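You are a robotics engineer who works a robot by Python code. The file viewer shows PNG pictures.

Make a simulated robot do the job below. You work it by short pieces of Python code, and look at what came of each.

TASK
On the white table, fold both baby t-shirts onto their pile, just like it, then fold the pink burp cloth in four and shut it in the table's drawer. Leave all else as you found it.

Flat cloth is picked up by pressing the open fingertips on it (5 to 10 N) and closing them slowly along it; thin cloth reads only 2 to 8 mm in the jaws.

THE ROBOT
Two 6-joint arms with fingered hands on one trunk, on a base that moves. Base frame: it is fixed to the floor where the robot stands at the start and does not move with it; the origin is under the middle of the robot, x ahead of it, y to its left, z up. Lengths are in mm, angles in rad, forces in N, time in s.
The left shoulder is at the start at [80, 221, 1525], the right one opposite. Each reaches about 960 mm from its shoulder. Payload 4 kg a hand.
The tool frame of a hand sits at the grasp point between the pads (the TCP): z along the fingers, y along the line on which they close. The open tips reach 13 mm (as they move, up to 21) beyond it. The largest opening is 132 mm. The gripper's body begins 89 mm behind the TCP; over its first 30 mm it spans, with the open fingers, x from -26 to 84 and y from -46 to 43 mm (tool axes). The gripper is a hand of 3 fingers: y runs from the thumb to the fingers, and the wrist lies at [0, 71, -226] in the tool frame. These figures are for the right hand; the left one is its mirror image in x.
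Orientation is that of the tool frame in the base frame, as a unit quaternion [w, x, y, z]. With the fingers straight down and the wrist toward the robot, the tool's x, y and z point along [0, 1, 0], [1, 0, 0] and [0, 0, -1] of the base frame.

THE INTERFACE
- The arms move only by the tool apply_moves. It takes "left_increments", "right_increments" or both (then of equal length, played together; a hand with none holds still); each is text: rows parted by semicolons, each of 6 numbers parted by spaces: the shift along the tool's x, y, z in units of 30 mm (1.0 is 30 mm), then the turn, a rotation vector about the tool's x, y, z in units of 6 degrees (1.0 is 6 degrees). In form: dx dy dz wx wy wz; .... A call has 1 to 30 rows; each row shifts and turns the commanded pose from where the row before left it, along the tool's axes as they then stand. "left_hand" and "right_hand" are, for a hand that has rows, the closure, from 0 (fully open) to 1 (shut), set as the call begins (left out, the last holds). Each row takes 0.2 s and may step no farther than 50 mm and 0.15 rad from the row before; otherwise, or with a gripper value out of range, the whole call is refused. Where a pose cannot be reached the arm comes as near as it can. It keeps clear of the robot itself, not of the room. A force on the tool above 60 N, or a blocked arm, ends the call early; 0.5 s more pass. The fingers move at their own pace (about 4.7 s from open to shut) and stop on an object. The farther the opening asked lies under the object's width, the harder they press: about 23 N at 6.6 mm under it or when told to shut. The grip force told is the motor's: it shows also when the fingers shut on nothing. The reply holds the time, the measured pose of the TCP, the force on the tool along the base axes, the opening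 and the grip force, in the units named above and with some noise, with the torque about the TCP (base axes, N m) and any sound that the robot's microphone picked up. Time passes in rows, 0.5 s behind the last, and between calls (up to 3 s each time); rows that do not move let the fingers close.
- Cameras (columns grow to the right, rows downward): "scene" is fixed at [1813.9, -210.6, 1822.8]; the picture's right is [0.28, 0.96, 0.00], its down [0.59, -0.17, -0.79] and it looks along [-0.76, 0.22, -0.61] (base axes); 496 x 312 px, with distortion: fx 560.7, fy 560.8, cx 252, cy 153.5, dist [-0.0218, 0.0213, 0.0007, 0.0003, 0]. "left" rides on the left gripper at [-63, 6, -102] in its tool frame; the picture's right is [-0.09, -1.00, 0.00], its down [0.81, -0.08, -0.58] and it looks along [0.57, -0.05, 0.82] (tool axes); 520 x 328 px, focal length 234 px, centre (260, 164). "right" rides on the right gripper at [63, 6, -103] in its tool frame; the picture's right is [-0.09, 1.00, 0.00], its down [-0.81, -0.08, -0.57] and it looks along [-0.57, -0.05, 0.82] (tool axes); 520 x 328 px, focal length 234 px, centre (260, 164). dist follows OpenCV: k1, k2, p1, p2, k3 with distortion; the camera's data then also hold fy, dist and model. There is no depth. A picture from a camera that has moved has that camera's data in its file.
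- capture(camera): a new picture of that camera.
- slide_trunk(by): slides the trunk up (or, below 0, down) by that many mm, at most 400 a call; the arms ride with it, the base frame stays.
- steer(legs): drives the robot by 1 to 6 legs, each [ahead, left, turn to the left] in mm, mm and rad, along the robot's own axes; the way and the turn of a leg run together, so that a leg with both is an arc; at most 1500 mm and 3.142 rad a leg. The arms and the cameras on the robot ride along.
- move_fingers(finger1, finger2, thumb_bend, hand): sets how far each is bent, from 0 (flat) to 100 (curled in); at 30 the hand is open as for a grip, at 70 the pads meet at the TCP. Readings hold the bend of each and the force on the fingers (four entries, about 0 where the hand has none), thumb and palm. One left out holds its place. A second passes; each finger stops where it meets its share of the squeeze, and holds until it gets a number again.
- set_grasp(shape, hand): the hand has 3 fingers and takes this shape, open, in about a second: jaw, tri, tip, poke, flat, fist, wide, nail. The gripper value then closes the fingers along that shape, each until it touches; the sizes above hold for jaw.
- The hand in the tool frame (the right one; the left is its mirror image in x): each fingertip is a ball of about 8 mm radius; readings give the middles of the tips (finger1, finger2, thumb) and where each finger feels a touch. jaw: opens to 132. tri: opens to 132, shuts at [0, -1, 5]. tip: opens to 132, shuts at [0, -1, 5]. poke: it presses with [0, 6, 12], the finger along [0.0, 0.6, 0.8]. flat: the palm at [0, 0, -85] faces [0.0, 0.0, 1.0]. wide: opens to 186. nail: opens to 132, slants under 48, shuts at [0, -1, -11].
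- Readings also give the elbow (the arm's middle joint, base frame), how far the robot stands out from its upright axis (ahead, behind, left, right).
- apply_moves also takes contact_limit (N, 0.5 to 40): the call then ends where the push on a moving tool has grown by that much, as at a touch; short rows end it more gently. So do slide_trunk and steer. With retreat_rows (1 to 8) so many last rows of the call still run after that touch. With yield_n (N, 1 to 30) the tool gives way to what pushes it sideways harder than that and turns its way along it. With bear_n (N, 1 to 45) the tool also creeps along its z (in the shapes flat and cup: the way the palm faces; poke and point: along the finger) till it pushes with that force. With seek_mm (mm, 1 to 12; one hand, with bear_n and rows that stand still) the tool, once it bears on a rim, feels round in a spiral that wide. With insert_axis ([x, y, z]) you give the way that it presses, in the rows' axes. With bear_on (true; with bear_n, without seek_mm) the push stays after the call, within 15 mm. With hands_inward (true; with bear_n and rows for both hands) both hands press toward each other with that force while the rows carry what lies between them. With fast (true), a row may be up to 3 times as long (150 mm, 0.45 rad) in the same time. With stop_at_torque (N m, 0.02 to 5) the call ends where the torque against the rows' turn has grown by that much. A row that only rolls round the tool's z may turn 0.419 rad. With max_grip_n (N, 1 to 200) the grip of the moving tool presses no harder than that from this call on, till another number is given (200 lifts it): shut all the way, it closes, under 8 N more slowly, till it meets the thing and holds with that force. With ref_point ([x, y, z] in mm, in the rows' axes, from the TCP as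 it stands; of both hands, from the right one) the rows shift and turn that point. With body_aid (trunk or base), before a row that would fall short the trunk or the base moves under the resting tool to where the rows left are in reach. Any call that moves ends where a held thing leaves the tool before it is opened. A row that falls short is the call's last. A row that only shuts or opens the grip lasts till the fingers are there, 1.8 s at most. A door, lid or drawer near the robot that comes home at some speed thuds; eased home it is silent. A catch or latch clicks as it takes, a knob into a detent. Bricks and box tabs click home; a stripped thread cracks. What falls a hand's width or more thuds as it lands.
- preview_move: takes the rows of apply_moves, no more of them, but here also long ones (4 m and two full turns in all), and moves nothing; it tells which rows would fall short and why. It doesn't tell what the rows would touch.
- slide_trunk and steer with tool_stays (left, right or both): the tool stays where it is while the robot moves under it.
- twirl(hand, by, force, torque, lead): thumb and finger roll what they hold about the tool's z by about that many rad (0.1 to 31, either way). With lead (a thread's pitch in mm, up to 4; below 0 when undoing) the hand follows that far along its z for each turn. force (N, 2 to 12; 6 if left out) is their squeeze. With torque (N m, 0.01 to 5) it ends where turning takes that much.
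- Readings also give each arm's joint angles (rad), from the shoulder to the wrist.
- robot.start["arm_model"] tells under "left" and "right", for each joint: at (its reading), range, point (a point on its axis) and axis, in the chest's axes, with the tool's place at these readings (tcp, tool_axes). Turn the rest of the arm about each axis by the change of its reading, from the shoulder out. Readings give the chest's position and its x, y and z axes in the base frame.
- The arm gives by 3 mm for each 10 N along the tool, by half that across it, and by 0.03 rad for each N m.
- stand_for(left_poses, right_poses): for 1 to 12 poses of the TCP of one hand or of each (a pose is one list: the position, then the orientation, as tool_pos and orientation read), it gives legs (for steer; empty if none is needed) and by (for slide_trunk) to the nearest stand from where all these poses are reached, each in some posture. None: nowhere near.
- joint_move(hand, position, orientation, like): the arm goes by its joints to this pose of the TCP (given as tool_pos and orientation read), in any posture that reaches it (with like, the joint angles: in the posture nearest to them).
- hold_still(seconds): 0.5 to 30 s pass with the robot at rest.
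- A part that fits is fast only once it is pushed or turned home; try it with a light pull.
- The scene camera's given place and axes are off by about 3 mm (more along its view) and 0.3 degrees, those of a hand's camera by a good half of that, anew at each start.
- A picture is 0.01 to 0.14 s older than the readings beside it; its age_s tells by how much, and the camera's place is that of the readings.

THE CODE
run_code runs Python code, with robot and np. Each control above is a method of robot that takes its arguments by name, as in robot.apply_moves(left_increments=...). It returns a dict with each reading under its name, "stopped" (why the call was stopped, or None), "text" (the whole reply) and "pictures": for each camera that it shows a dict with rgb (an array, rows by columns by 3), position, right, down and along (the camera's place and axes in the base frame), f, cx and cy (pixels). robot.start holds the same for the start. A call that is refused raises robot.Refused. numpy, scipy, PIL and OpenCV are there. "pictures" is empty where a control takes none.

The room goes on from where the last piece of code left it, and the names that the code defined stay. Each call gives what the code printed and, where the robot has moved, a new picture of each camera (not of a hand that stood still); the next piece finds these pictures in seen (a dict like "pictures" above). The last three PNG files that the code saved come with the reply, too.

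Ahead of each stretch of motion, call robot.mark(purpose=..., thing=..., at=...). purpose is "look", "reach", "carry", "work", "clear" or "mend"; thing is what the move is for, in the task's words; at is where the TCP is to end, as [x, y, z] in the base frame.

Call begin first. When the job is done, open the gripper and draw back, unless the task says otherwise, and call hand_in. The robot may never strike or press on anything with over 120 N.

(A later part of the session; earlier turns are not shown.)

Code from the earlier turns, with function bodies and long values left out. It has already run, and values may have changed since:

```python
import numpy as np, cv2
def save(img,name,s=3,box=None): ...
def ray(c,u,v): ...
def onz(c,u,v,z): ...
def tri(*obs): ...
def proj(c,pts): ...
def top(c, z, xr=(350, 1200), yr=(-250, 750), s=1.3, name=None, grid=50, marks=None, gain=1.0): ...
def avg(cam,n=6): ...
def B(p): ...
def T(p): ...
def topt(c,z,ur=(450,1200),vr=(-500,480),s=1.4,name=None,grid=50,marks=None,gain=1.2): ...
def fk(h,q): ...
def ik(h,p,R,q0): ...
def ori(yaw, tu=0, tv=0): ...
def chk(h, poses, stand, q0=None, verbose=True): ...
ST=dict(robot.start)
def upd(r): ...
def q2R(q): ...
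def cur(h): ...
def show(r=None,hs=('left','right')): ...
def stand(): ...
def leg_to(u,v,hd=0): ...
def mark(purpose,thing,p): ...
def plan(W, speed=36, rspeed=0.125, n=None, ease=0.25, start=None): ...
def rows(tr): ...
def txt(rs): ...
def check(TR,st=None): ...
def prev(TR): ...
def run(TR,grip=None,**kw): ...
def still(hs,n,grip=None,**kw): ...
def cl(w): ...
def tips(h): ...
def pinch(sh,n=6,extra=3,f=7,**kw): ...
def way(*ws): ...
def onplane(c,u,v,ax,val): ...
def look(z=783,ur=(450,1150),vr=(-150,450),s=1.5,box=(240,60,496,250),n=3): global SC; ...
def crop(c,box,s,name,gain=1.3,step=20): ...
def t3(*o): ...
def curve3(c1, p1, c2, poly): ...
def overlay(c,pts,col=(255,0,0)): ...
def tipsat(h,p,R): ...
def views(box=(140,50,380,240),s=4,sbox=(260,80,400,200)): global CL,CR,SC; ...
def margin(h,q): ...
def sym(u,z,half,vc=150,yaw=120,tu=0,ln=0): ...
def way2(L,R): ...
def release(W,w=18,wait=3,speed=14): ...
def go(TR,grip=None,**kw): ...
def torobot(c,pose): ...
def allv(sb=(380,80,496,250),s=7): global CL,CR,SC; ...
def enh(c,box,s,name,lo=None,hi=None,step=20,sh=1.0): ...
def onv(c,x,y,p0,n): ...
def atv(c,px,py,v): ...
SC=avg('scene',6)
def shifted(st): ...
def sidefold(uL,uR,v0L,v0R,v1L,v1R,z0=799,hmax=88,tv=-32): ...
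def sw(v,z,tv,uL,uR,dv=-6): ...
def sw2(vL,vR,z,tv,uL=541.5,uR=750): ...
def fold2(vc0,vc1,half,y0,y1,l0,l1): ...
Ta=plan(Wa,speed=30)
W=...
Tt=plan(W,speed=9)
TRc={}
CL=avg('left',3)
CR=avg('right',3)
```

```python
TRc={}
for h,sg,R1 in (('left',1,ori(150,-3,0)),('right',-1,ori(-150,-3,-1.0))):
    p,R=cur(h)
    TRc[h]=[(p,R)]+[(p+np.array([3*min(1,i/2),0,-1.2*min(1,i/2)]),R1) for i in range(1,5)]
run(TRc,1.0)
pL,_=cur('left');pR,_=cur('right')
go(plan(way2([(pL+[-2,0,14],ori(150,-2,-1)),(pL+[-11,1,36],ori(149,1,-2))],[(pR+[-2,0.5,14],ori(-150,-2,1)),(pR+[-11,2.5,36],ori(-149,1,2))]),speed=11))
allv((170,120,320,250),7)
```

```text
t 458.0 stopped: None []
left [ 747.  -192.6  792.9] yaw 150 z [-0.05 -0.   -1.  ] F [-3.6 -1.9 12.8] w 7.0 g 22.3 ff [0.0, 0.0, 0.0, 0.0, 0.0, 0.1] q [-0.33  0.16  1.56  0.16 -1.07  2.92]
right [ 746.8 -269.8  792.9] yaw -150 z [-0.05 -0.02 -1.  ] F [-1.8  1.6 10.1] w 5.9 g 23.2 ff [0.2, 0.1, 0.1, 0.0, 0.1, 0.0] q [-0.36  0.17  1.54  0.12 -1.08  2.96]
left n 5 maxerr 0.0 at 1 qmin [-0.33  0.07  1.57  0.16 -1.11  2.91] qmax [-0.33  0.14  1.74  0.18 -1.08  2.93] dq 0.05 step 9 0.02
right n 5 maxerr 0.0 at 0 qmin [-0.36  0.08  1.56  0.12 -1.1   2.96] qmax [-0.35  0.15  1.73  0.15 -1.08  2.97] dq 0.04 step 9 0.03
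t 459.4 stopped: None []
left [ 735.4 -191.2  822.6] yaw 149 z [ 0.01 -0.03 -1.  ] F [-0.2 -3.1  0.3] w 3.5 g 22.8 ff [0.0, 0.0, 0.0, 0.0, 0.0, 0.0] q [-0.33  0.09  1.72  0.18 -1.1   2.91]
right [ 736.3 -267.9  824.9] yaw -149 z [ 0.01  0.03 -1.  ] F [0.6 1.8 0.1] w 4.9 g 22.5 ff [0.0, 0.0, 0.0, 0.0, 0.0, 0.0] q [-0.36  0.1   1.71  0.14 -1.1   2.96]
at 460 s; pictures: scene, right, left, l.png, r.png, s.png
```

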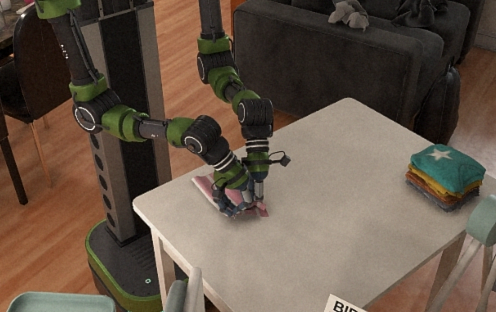

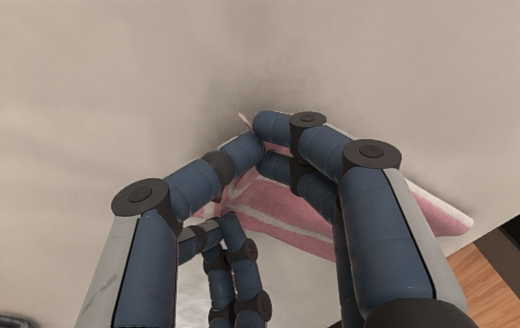

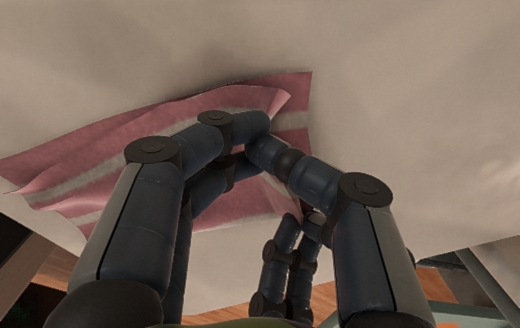

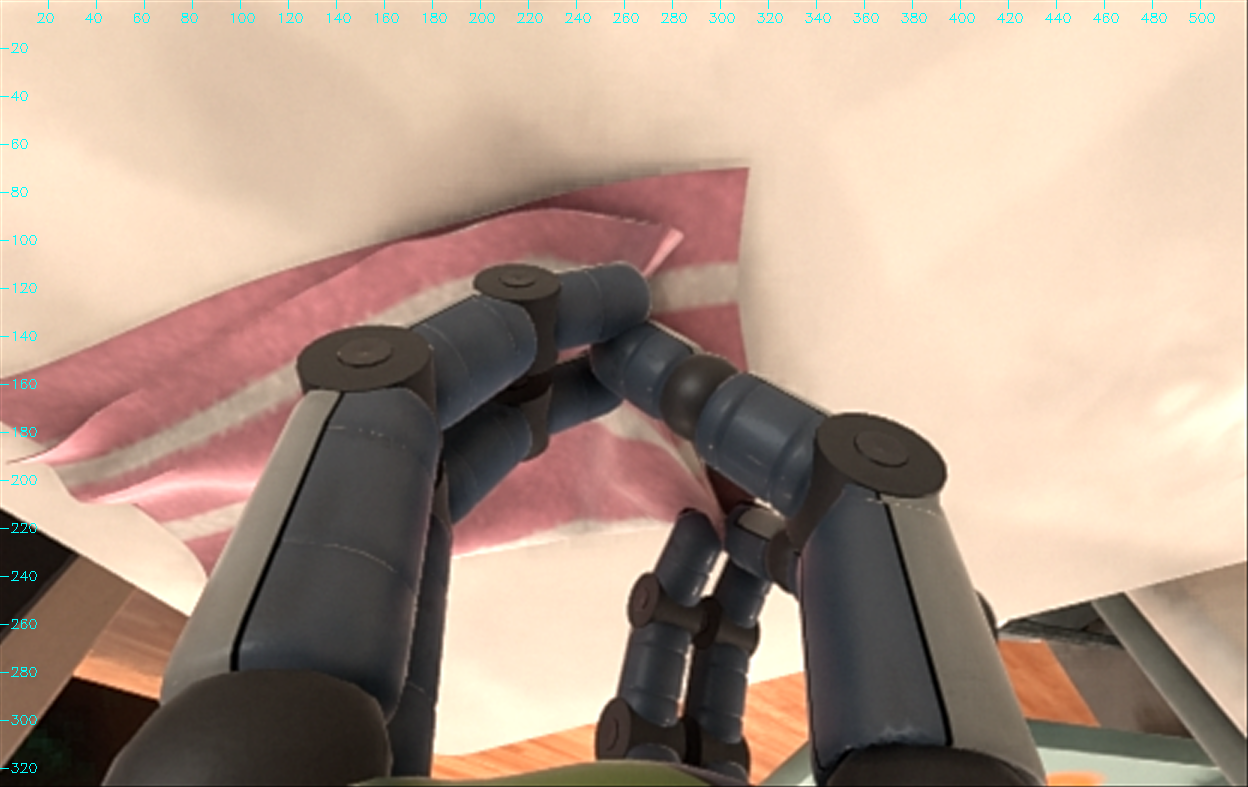

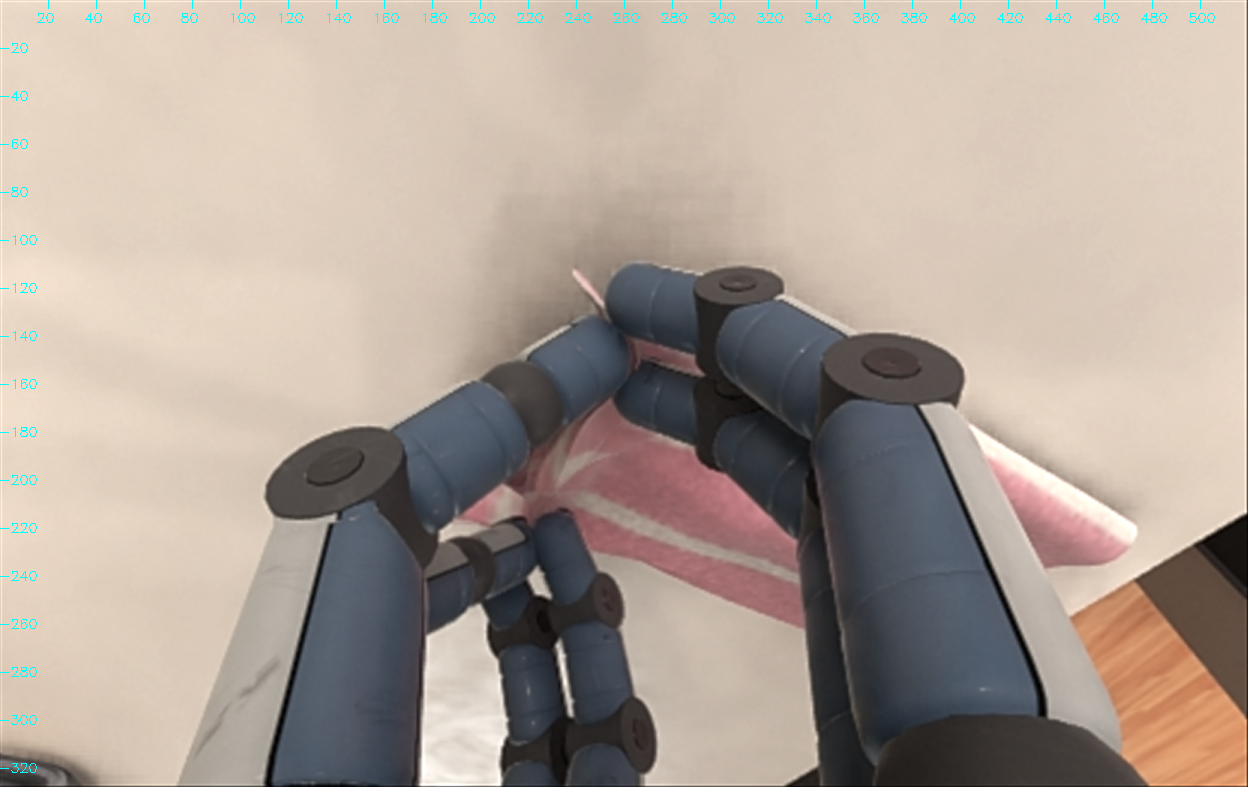

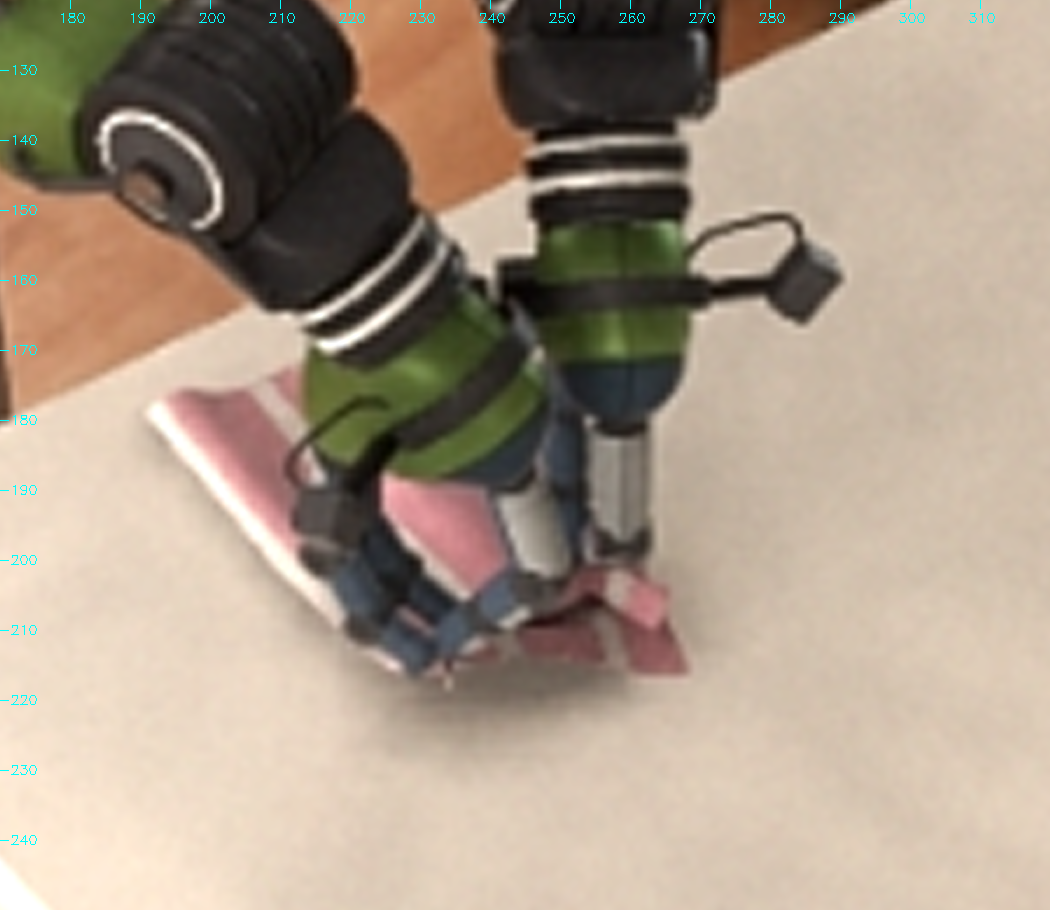

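```python
print('lower corner',t3((CL,311,70),(SC,268.5,216.5)))
print('lower stripe5',t3((CL,307,118),(SC,259,215)))
print('top corner',t3((CL,283,97),(SC,264,209.5)))
for z in (790,800,810): print(z,np.round(T(onz(SC,243.5,213,z))),np.round(T(onz(CL,311,150,z))))
print('near-left',np.round(T(onz(CL,0,170,782))),'fold near',np.round(T(onz(SC,191,179,788))),t3((CR,474,222),(SC,191,179)))
print(np.round(tips('left'),1).tolist(),np.round(tips('right'),1).tolist())
topt(CL,790,(600,820),(-320,-100),4.5,'tl.png',gain=2.0)
```

```text
lower corner (array([ 777., -181.,  778.]), [0.2, 0.2])
lower stripe5 (array([ 764., -204.,  788.]), [0.1, 0.1])
top corner (array([ 757., -183.,  791.]), [1.5, 1.5])
790 [ 734. -232.  790.] [ 759. -227.  790.]
800 [ 743. -239.  800.] [ 759. -220.  800.]
810 [ 751. -245.  810.] [ 760. -213.  810.]
near-left [ 544. -146.  782.] fold near [ 529. -263.  788.] (array([ 526., -261.,  786.]), [0.7, 0.7])
[[739.2, -178.8, 820.1], [724.0, -198.4, 818.7], [736.5, -191.0, 823.4]] [[737.4, -281.2, 820.7], [726.1, -260.3, 822.1], [742.1, -263.4, 824.1]]
at 460 s; pictures: tl.png
```

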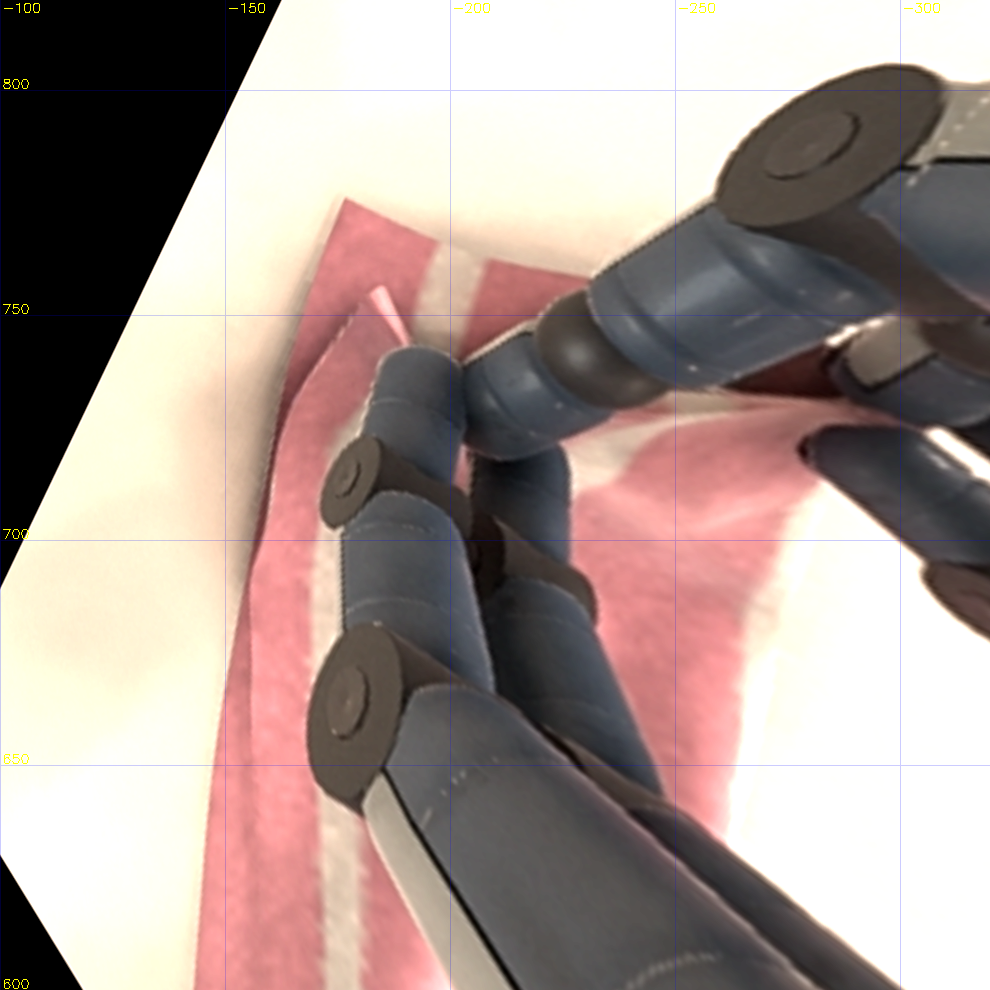

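```python
mark('mend','pink burp cloth',(752,-192,795))
go(plan(way2([([743,-191.5,811],ori(150,-1,-1)),([746,-191,801],ori(150,-1,-0.5))],[([743,-268.5,812],ori(-150,-1,3)),([746,-268.5,801],ori(-150,-1,4))]),speed=11))
p,R=cur('left')
run({'left':[(p+np.array([9*min(1,i/5),-1*min(1,i/5),1*min(1,i/3)]),R) for i in range(7)]},cl(32))
print(np.round(tips('left'),1).tolist())
allv((170,120,320,250),7)
```

```text
left n 3 maxerr 0.0 at 2 qmin [-0.33  0.07  1.62  0.16 -1.1   2.91] qmax [-0.33  0.11  1.73  0.18 -1.07  2.93] dq 0.04 step 10 0.02
right n 3 maxerr 0.0 at 0 qmin [-0.36  0.09  1.62  0.14 -1.1   2.94] qmax [-0.33  0.11  1.72  0.2  -1.04  2.97] dq 0.04 step 10 0.02
t 461.3 stopped: None []
left [ 746.5 -191.   801.3] yaw 150 z [-0.02 -0.01 -1.  ] F [-0.3 -1.3  0.4] w 0.7 g 23.4 ff [0.0, 0.1, 0.1, 0.0, 0.0, 0.0] q [-0.33  0.13  1.61  0.16 -1.07  2.92]
right [ 745.7 -269.   801.5] yaw -150 z [-0.02  0.07 -1.  ] F [-0.1  0.1  1.3] w 3.8 g 23.3 ff [0.0, 0.0, 0.1, 0.0, 0.1, 0.1] q [-0.33  0.12  1.61  0.21 -1.04  2.93]
t 462.7 stopped: None []
left [ 755.5 -192.   802.2] yaw 150 z [-0.02 -0.01 -1.  ] F [-0.4 -1.1 -0.7] w 30.8 g 0.1 ff [0.0, 0.1, 0.0, 0.0, 0.0, 0.1] q [-0.32  0.15  1.59  0.17 -1.07  2.91]
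[[741.0, -170.1, 796.0], [728.0, -190.4, 797.6], [777.0, -204.5, 797.9]]
at 463 s; pictures: scene, right, left, l.png, r.png, s.png
```

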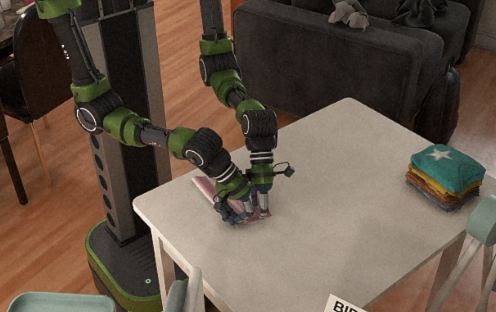

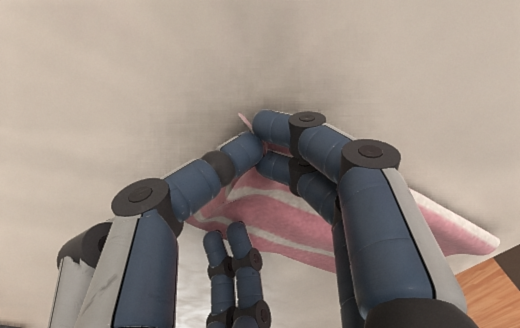

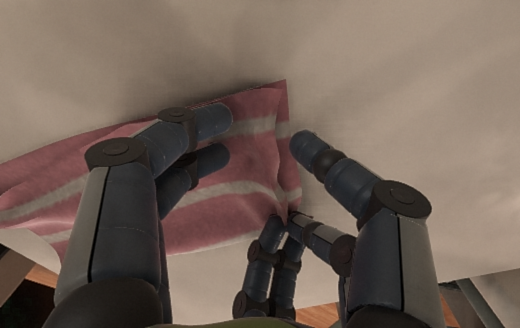

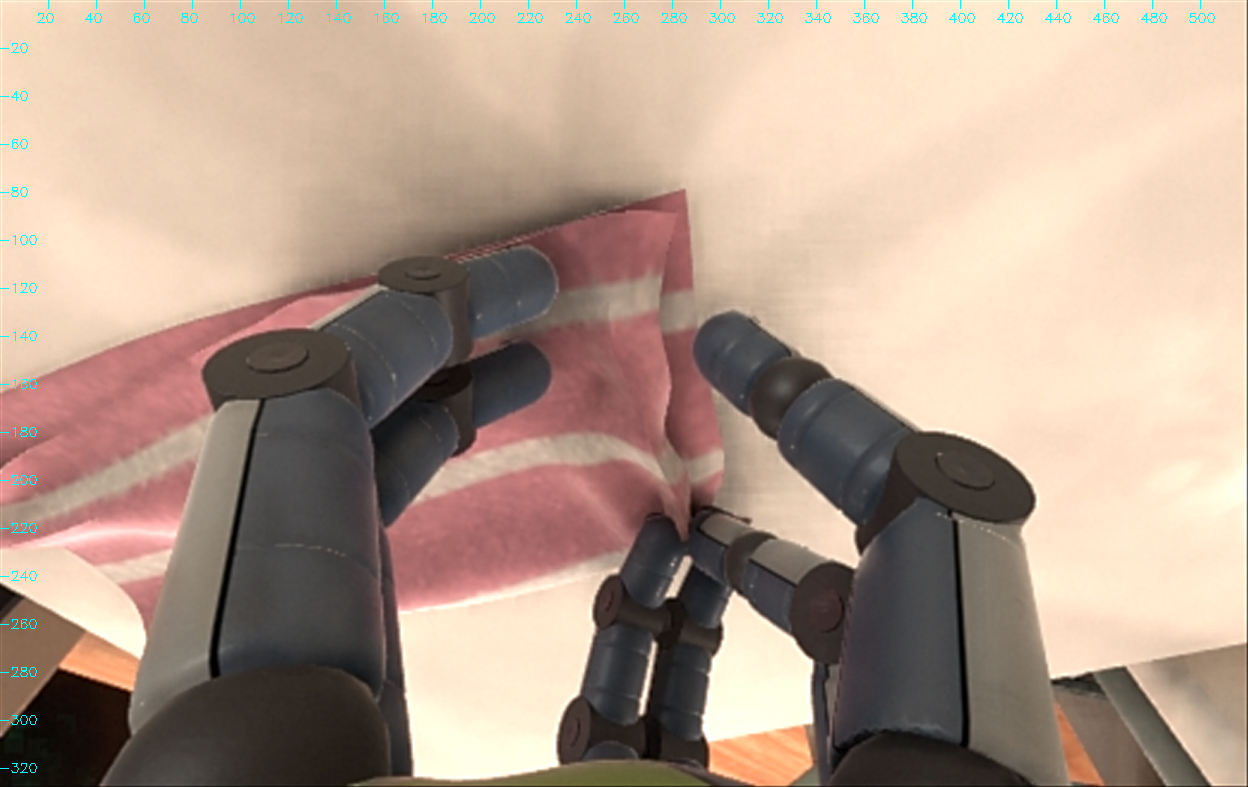

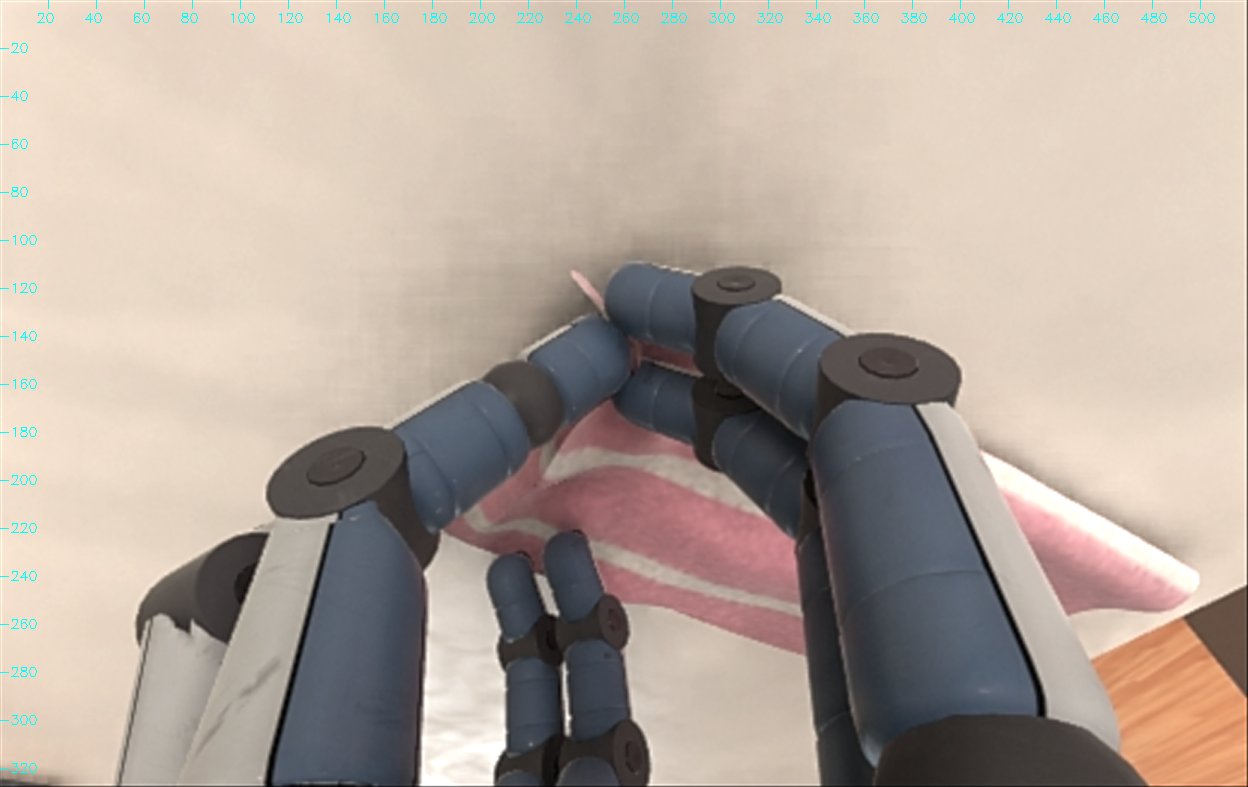

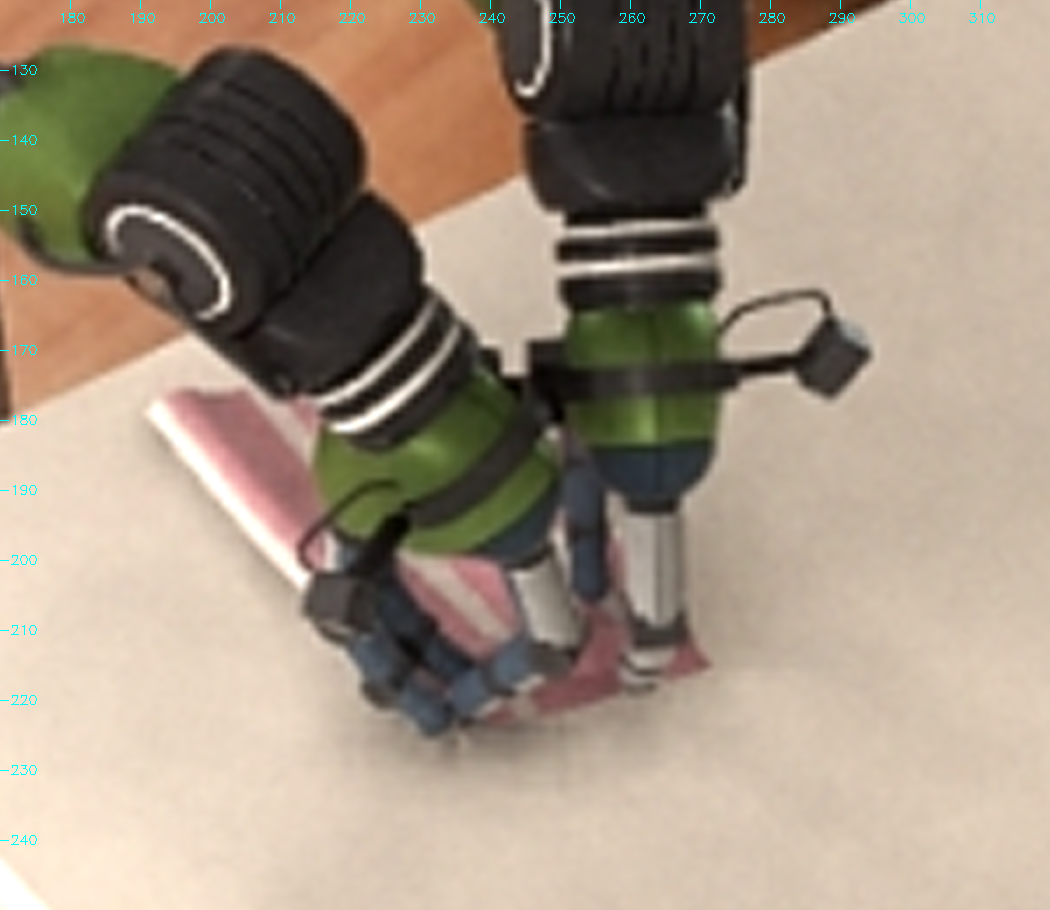

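```python
Tt=plan(way2([([756,-193,802],ori(151,-5,-0.5)),([755,-195,796.5],ori(152,-8,0))],[([743,-268,817],ori(-150,1,7)),([740,-266,829],ori(-150,3,10))]),speed=8); prev(Tt)
go(Tt)
print(np.round(tips('left'),1).tolist())
CL=avg('left',3);CR=avg('right',3);SC=avg('scene',5)
crop(CL,(160,40,370,260),4.5,'l.png',2.2);crop(SC,(215,185,285,235),14,'s.png')
```

```text
every row is in reach
left fingertips at the last pose, as now bent (base frame): [[749.0, 124.0, 793.0], [747.0, 100.0, 795.0], [796.0, 107.0, 790.0]]
right fingertips at the last pose, as now bent (base frame): [[792.0, 27.0, 823.0], [774.0, 42.0, 827.0], [789.0, 42.0, 829.0]]
left n 5 maxerr 0.0 at 4 qmin [-0.33  0.14  1.5   0.16 -1.16  2.92] qmax [-0.32  0.21  1.59  0.17 -1.07  2.97] dq 0.03 step 3 0.03
right n 5 maxerr 0.0 at 2 qmin [-0.33  0.04  1.62  0.2  -1.04  2.92] qmax [-0.3   0.11  1.75  0.3  -1.01  2.93] dq 0.03 step 7 0.04
t 464.3 stopped: None []
left [ 756.2 -195.1  797.9] yaw 152 z [-0.13  0.   -0.99] F [ 0.1 -1.1  3.2] w 31.1 g 0.1 ff [0.0, 0.0, 0.0, 0.0, 3.0, 0.2] q [-0.32  0.23  1.49  0.15 -1.15  2.98]
right [ 739.9 -266.2  828.9] yaw -151 z [ 0.05  0.18 -0.98] F [ 0.1 -0.9  0.2] w 3.8 g 22.5 ff [0.1, 0.0, 0.1, 0.1, 0.1, 0.1] q [-0.3   0.05  1.74  0.3  -1.    2.91]
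[[740.2, -173.8, 793.8], [728.3, -194.6, 796.5], [776.1, -206.2, 791.5]]
at 464 s; pictures: scene, right, left, l.png, s.png
```

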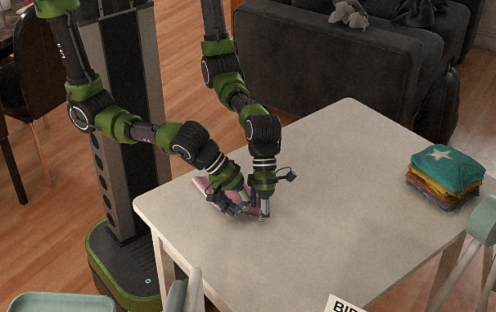

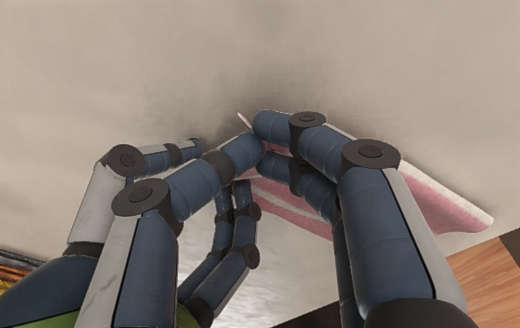

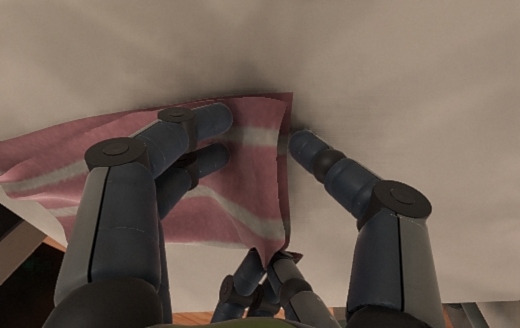

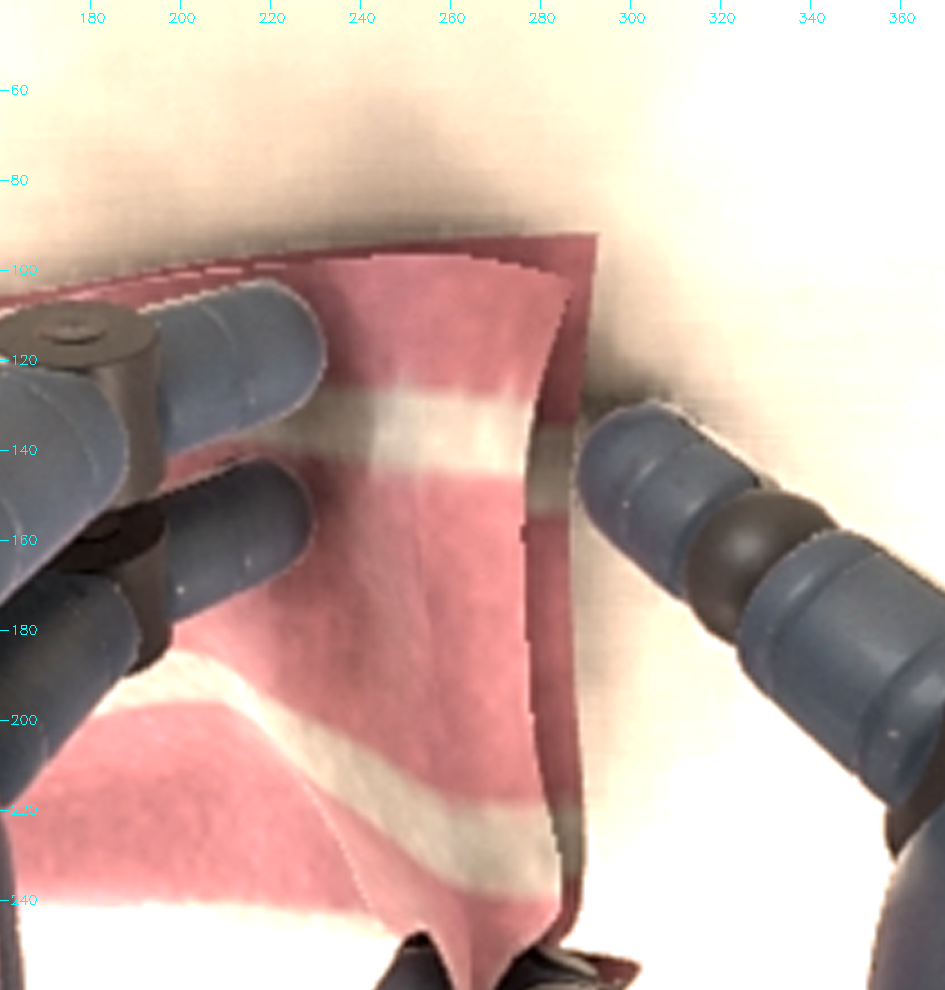

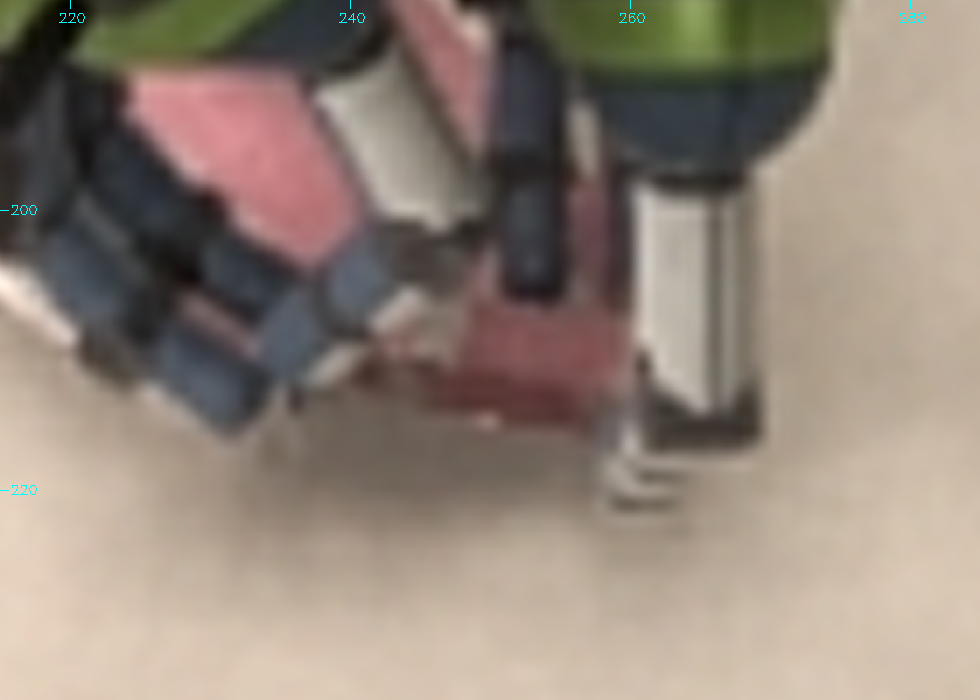

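```python
print([np.round(T(onz(CL,287,160,z))).tolist() for z in (785,790,795,800)],[np.round(T(onz(SC,256,215.7,z))).tolist() for z in (785,790,795,800)])
p,R=cur('left')
tr=[(p,R)]+[(p+np.array([-8*min(1,i/3),3*min(1,i/3),-4.0*min(1,i/4)]),ori(152,-8+2*min(1,i/4),0)) for i in range(1,6)]
run({'left':tr},cl(13))
print(np.round(tips('left'),1).tolist())
CL=avg('left',3);SC=avg('scene',5)
crop(CL,(160,40,370,260),4.5,'l.png',2.2);crop(SC,(215,185,285,235),14,'s.png')
```

```text
[[764.0, -215.0, 785.0], [765.0, -212.0, 790.0], [766.0, -208.0, 795.0], [768.0, -205.0, 800.0]] [[759.0, -210.0, 785.0], [763.0, -213.0, 790.0], [767.0, -216.0, 795.0], [771.0, -219.0, 800.0]]
t 466.0 stopped: None []
left [ 747.6 -192.2  794.1] yaw 152 z [-0.11  0.   -0.99] F [-1.  -1.9  5.5] w 9.4 g 2.1 ff [0.1, 0.1, 0.1, 0.0, 2.7, 0.0] q [-0.33  0.19  1.52  0.15 -1.13  2.97]
[[746.7, -177.9, 790.7], [733.0, -198.2, 792.1], [756.5, -197.0, 791.4]]
at 466 s; pictures: scene, left, l.png, s.png
```

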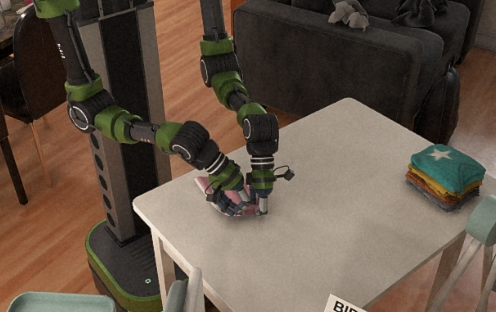

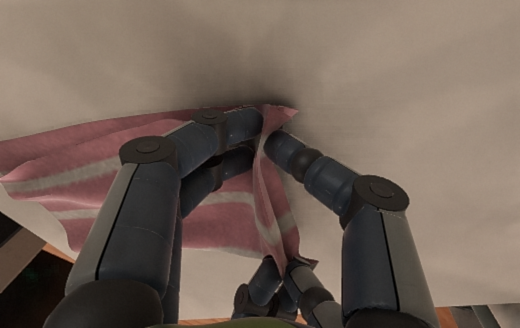

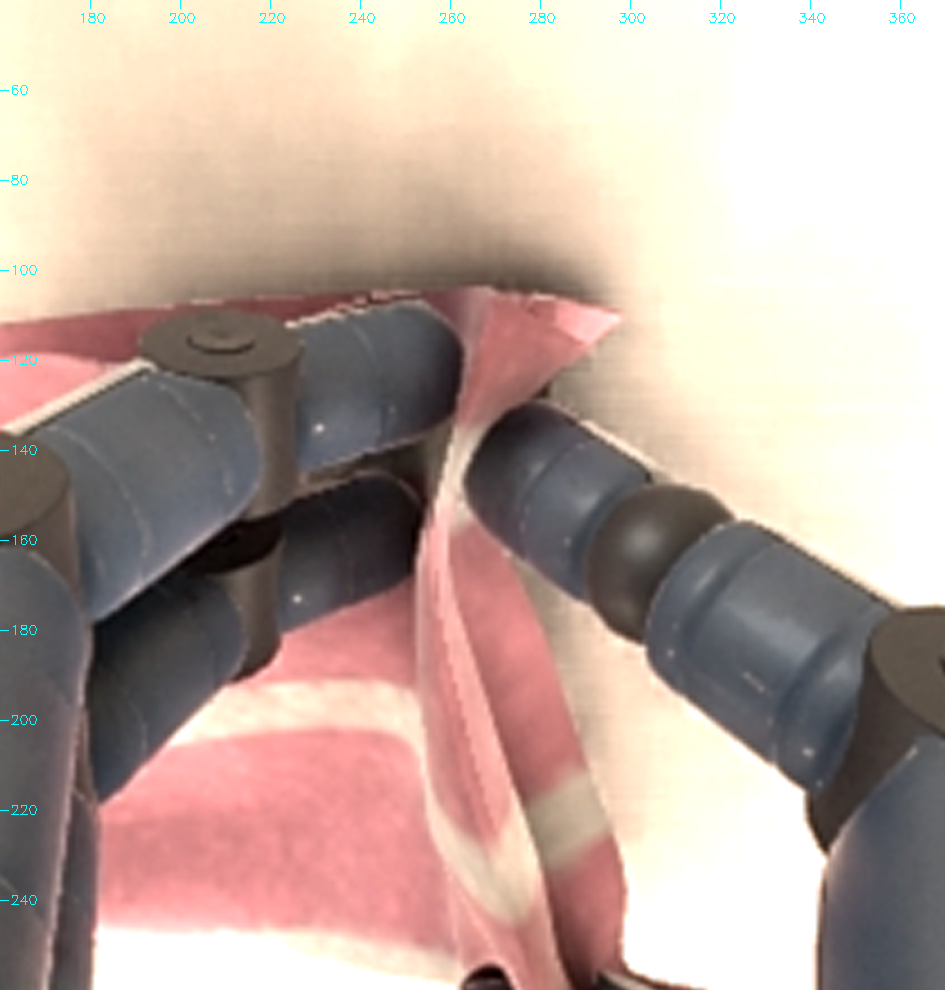

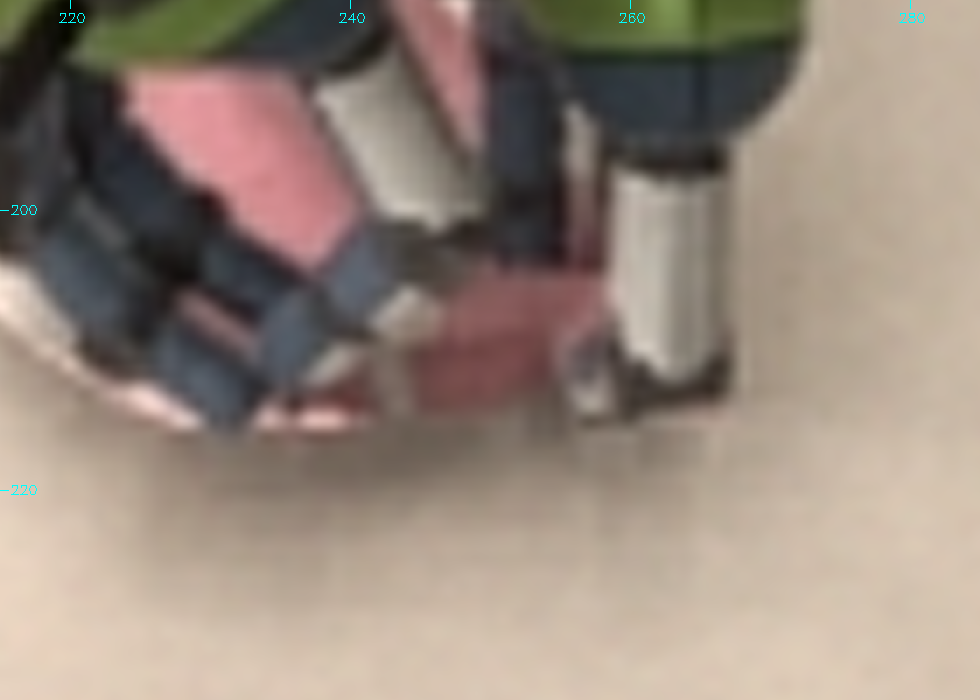

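```python
still(['left'],4,1.0)
mark('work','pink burp cloth',(590,-178,812))
go(plan(way2([([744,-190,812],ori(151,-3,-1)),([724,-186,838],ori(148,2,-4))],[([736,-266,832],ori(-150,3,9)),([722,-263.5,840],ori(-148,4,7))]),speed=11))
allv((170,120,320,250),7)
```

```text
t 467.1 stopped: None []
left [ 747.7 -192.3  794. ] yaw 152 z [-0.11  0.   -0.99] F [-1.  -1.6  4.6] w 8.4 g 23.4 ff [0.0, 0.1, 0.0, 0.0, 0.0, 0.0] q [-0.33  0.19  1.52  0.15 -1.13  2.97]
left n 6 maxerr 0.0 at 1 qmin [-0.33  0.03  1.53  0.15 -1.14  2.88] qmax [-0.31  0.18  1.82  0.23 -1.11  2.97] dq 0.06 step 11 0.04
right n 6 maxerr 0.0 at 4 qmin [-0.35  0.01  1.75  0.23 -1.05  2.92] qmax [-0.3   0.04  1.83  0.3  -1.    2.93] dq 0.02 step 6 0.02
t 469.3 stopped: None []
left [ 723.7 -185.3  836.7] yaw 148 z [ 0.04 -0.07 -1.  ] F [ 0.4 -1.9  0.2] w 8.4 g 22.7 ff [0.1, 0.0, 0.0, 0.0, 0.0, 0.0] q [-0.3   0.04  1.81  0.23 -1.11  2.88]
right [ 722.4 -263.7  840.2] yaw -148 z [ 0.07  0.12 -0.99] F [0.1 0.3 1.1] w 3.8 g 23.3 ff [0.0, 0.0, 0.1, 0.0, 0.0, 0.0] q [-0.34  0.02  1.82  0.24 -1.05  2.92]
at 470 s; pictures: scene, right, left, l.png, r.png, s.png
```

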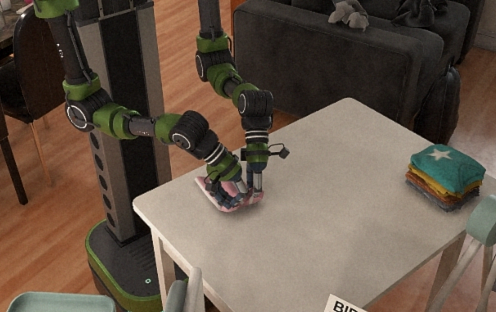

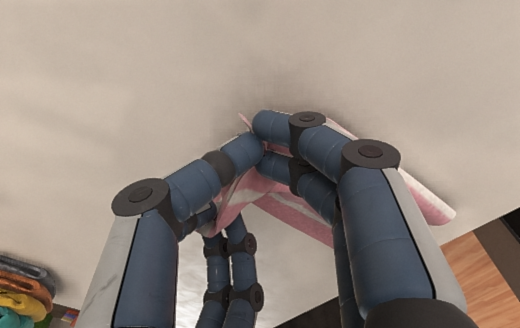

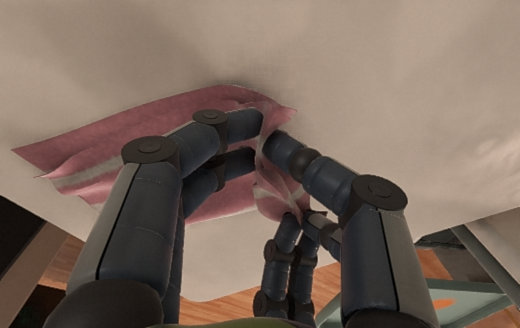

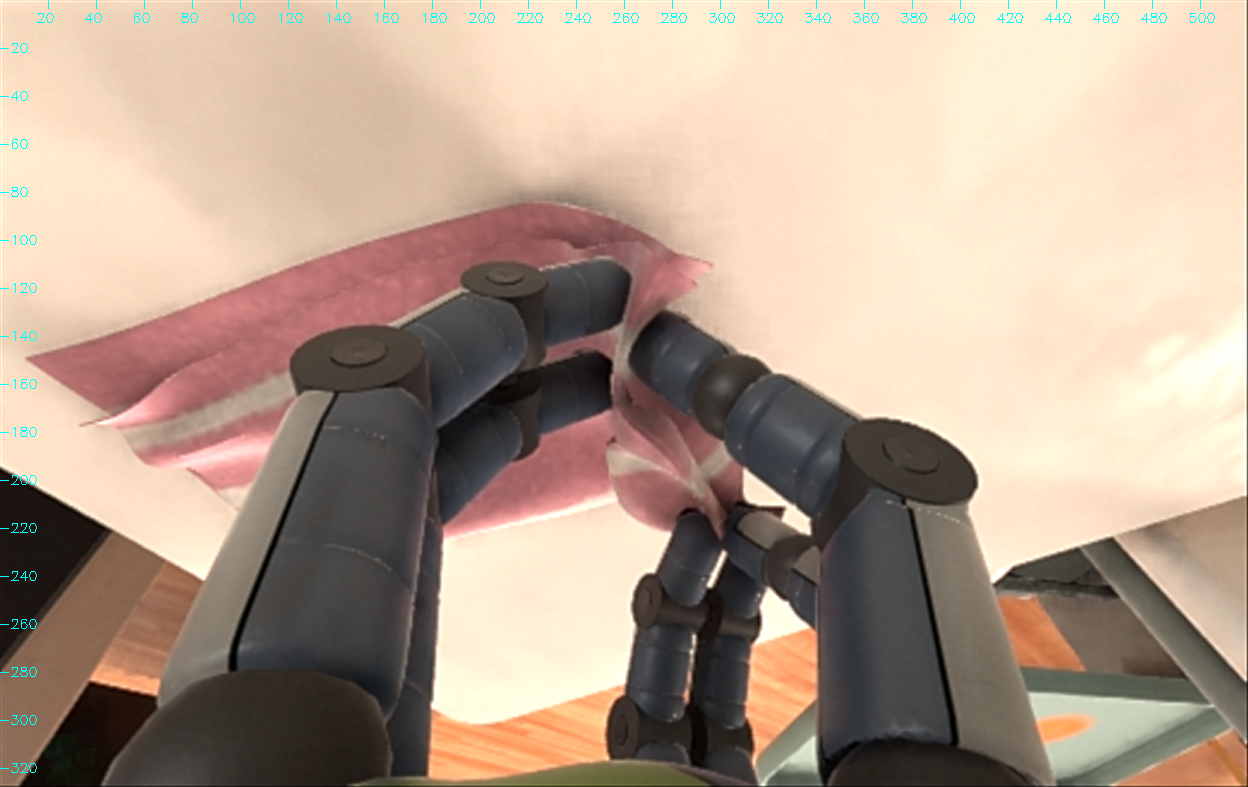

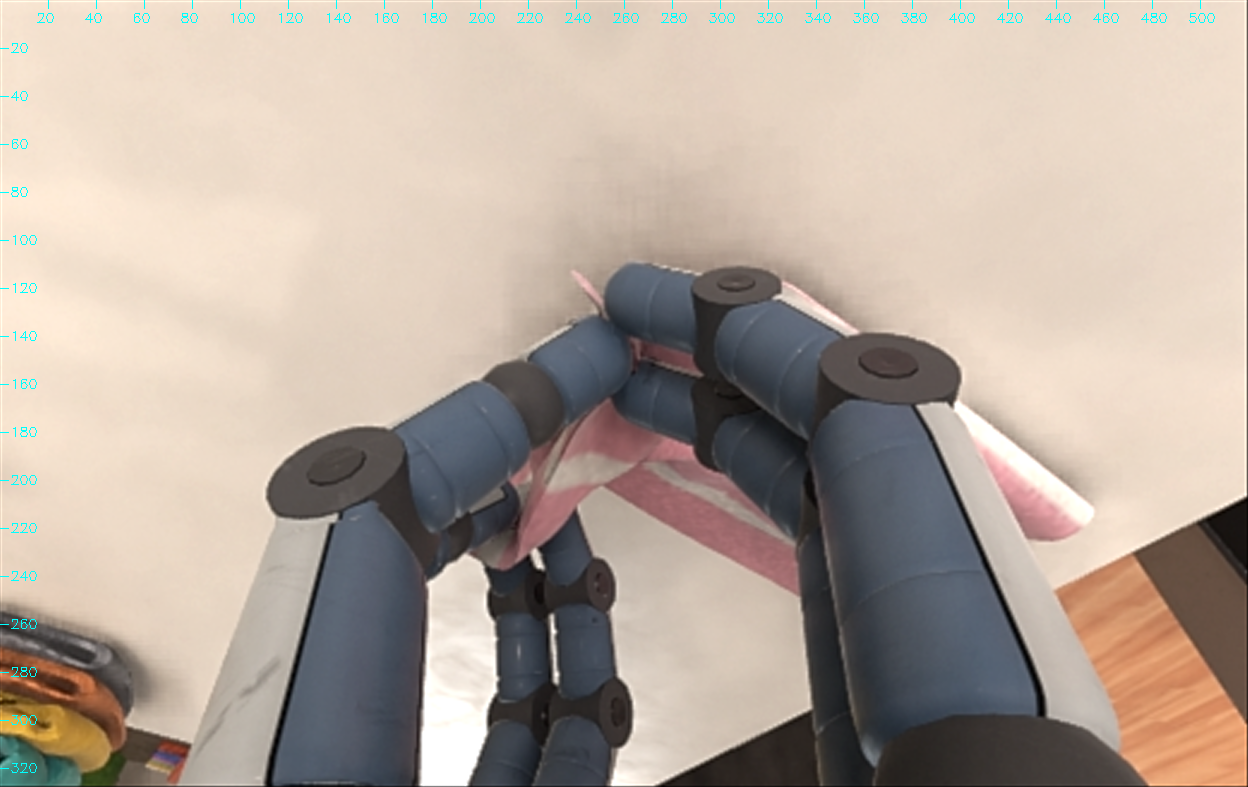

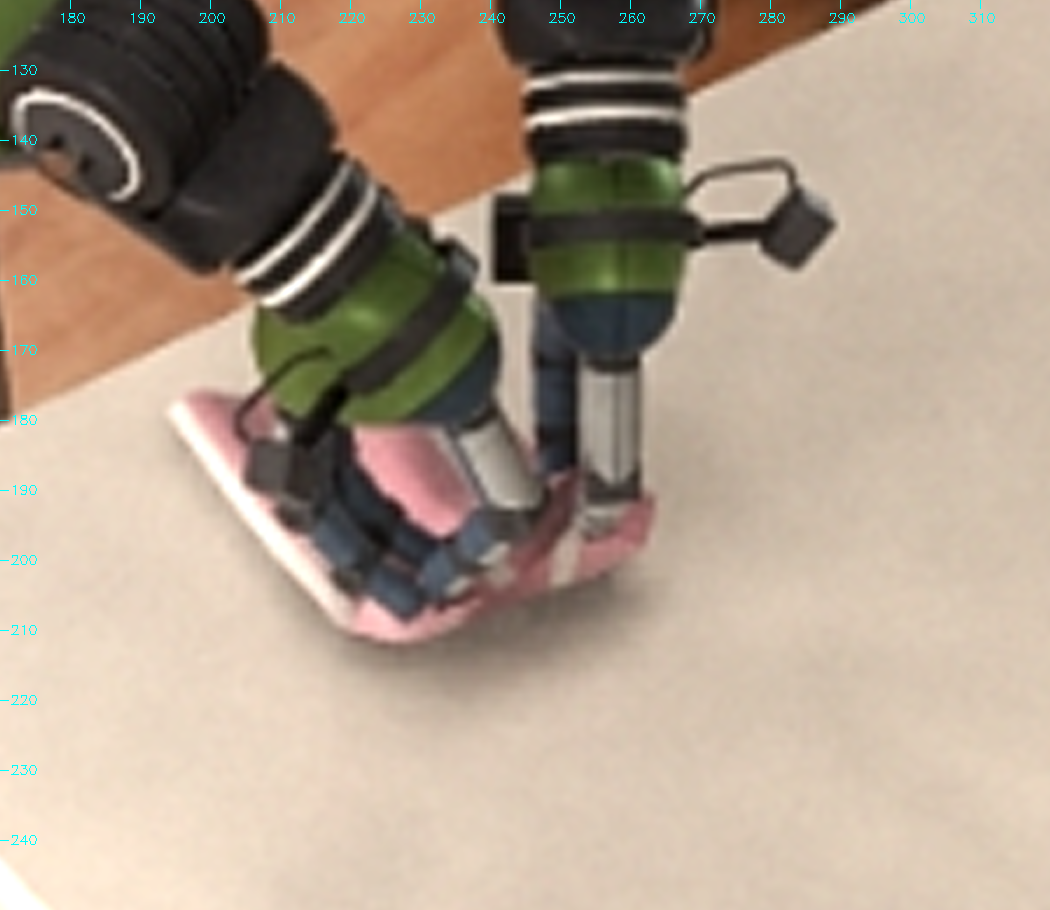

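```python
NL=T(onz(CL,11,149,781.5)); NR=t3((CR,456,215),(SC,194,178.5)); print(np.round(NL),NR)
print('left edge',[np.round(T(onz(CL,*p,782))).tolist() for p in [(60,133),(120,112),(170,96)]])
print('right edge',[np.round(T(onz(SC,*p,787))).tolist() for p in [(200,187),(210,199),(218,208)]])
def f2(u,z,vc,yaw,tu,ln,half=39): return sym(u,z,half,vc=vc,yaw=yaw,tu=tu,ln=ln)
Wf=way(f2(690,862,-221,146,8,7),f2(658,866,-217,143,13,10),f2(630,850,-214,140,17,12),f2(611,828,-212,138,20,13),f2(602,816,-211,138,20,13))
Tf=plan(Wf,speed=17); check(Tf); prev(Tf)
```

```text
[ 549. -132.  782.] (array([ 532., -254.,  789.]), [0.6, 0.6])
left edge [[591.0, -139.0, 782.0], [640.0, -147.0, 782.0], [677.0, -154.0, 782.0]]
right edge [[573.0, -262.0, 787.0], [631.0, -268.0, 787.0], [674.0, -272.0, 787.0]]
left n 11 maxerr 0.0 at 6 qmin [-0.31 -0.49  1.82  0.24 -1.11  2.36] qmax [-0.3   0.02  2.13  0.63 -0.6   2.88] dq 0.10 step 18 0.06
right n 11 maxerr 0.0 at 8 qmin [-0.54 -0.43  1.83  0.2  -1.05  2.77] qmax [-0.35  0.01  2.1   0.28 -0.52  2.94] dq 0.10 step 18 0.06
every row is in reach
left fingertips at the last pose, as now bent (base frame): [[621.0, 86.0, 810.0], [612.0, 63.0, 809.0], [630.0, 69.0, 817.0]]
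right fingertips at the last pose, as now bent (base frame): [[661.0, -8.0, 811.0], [640.0, 3.0, 810.0], [654.0, 5.0, 817.0]]
at 470 s; pictures: scene
```

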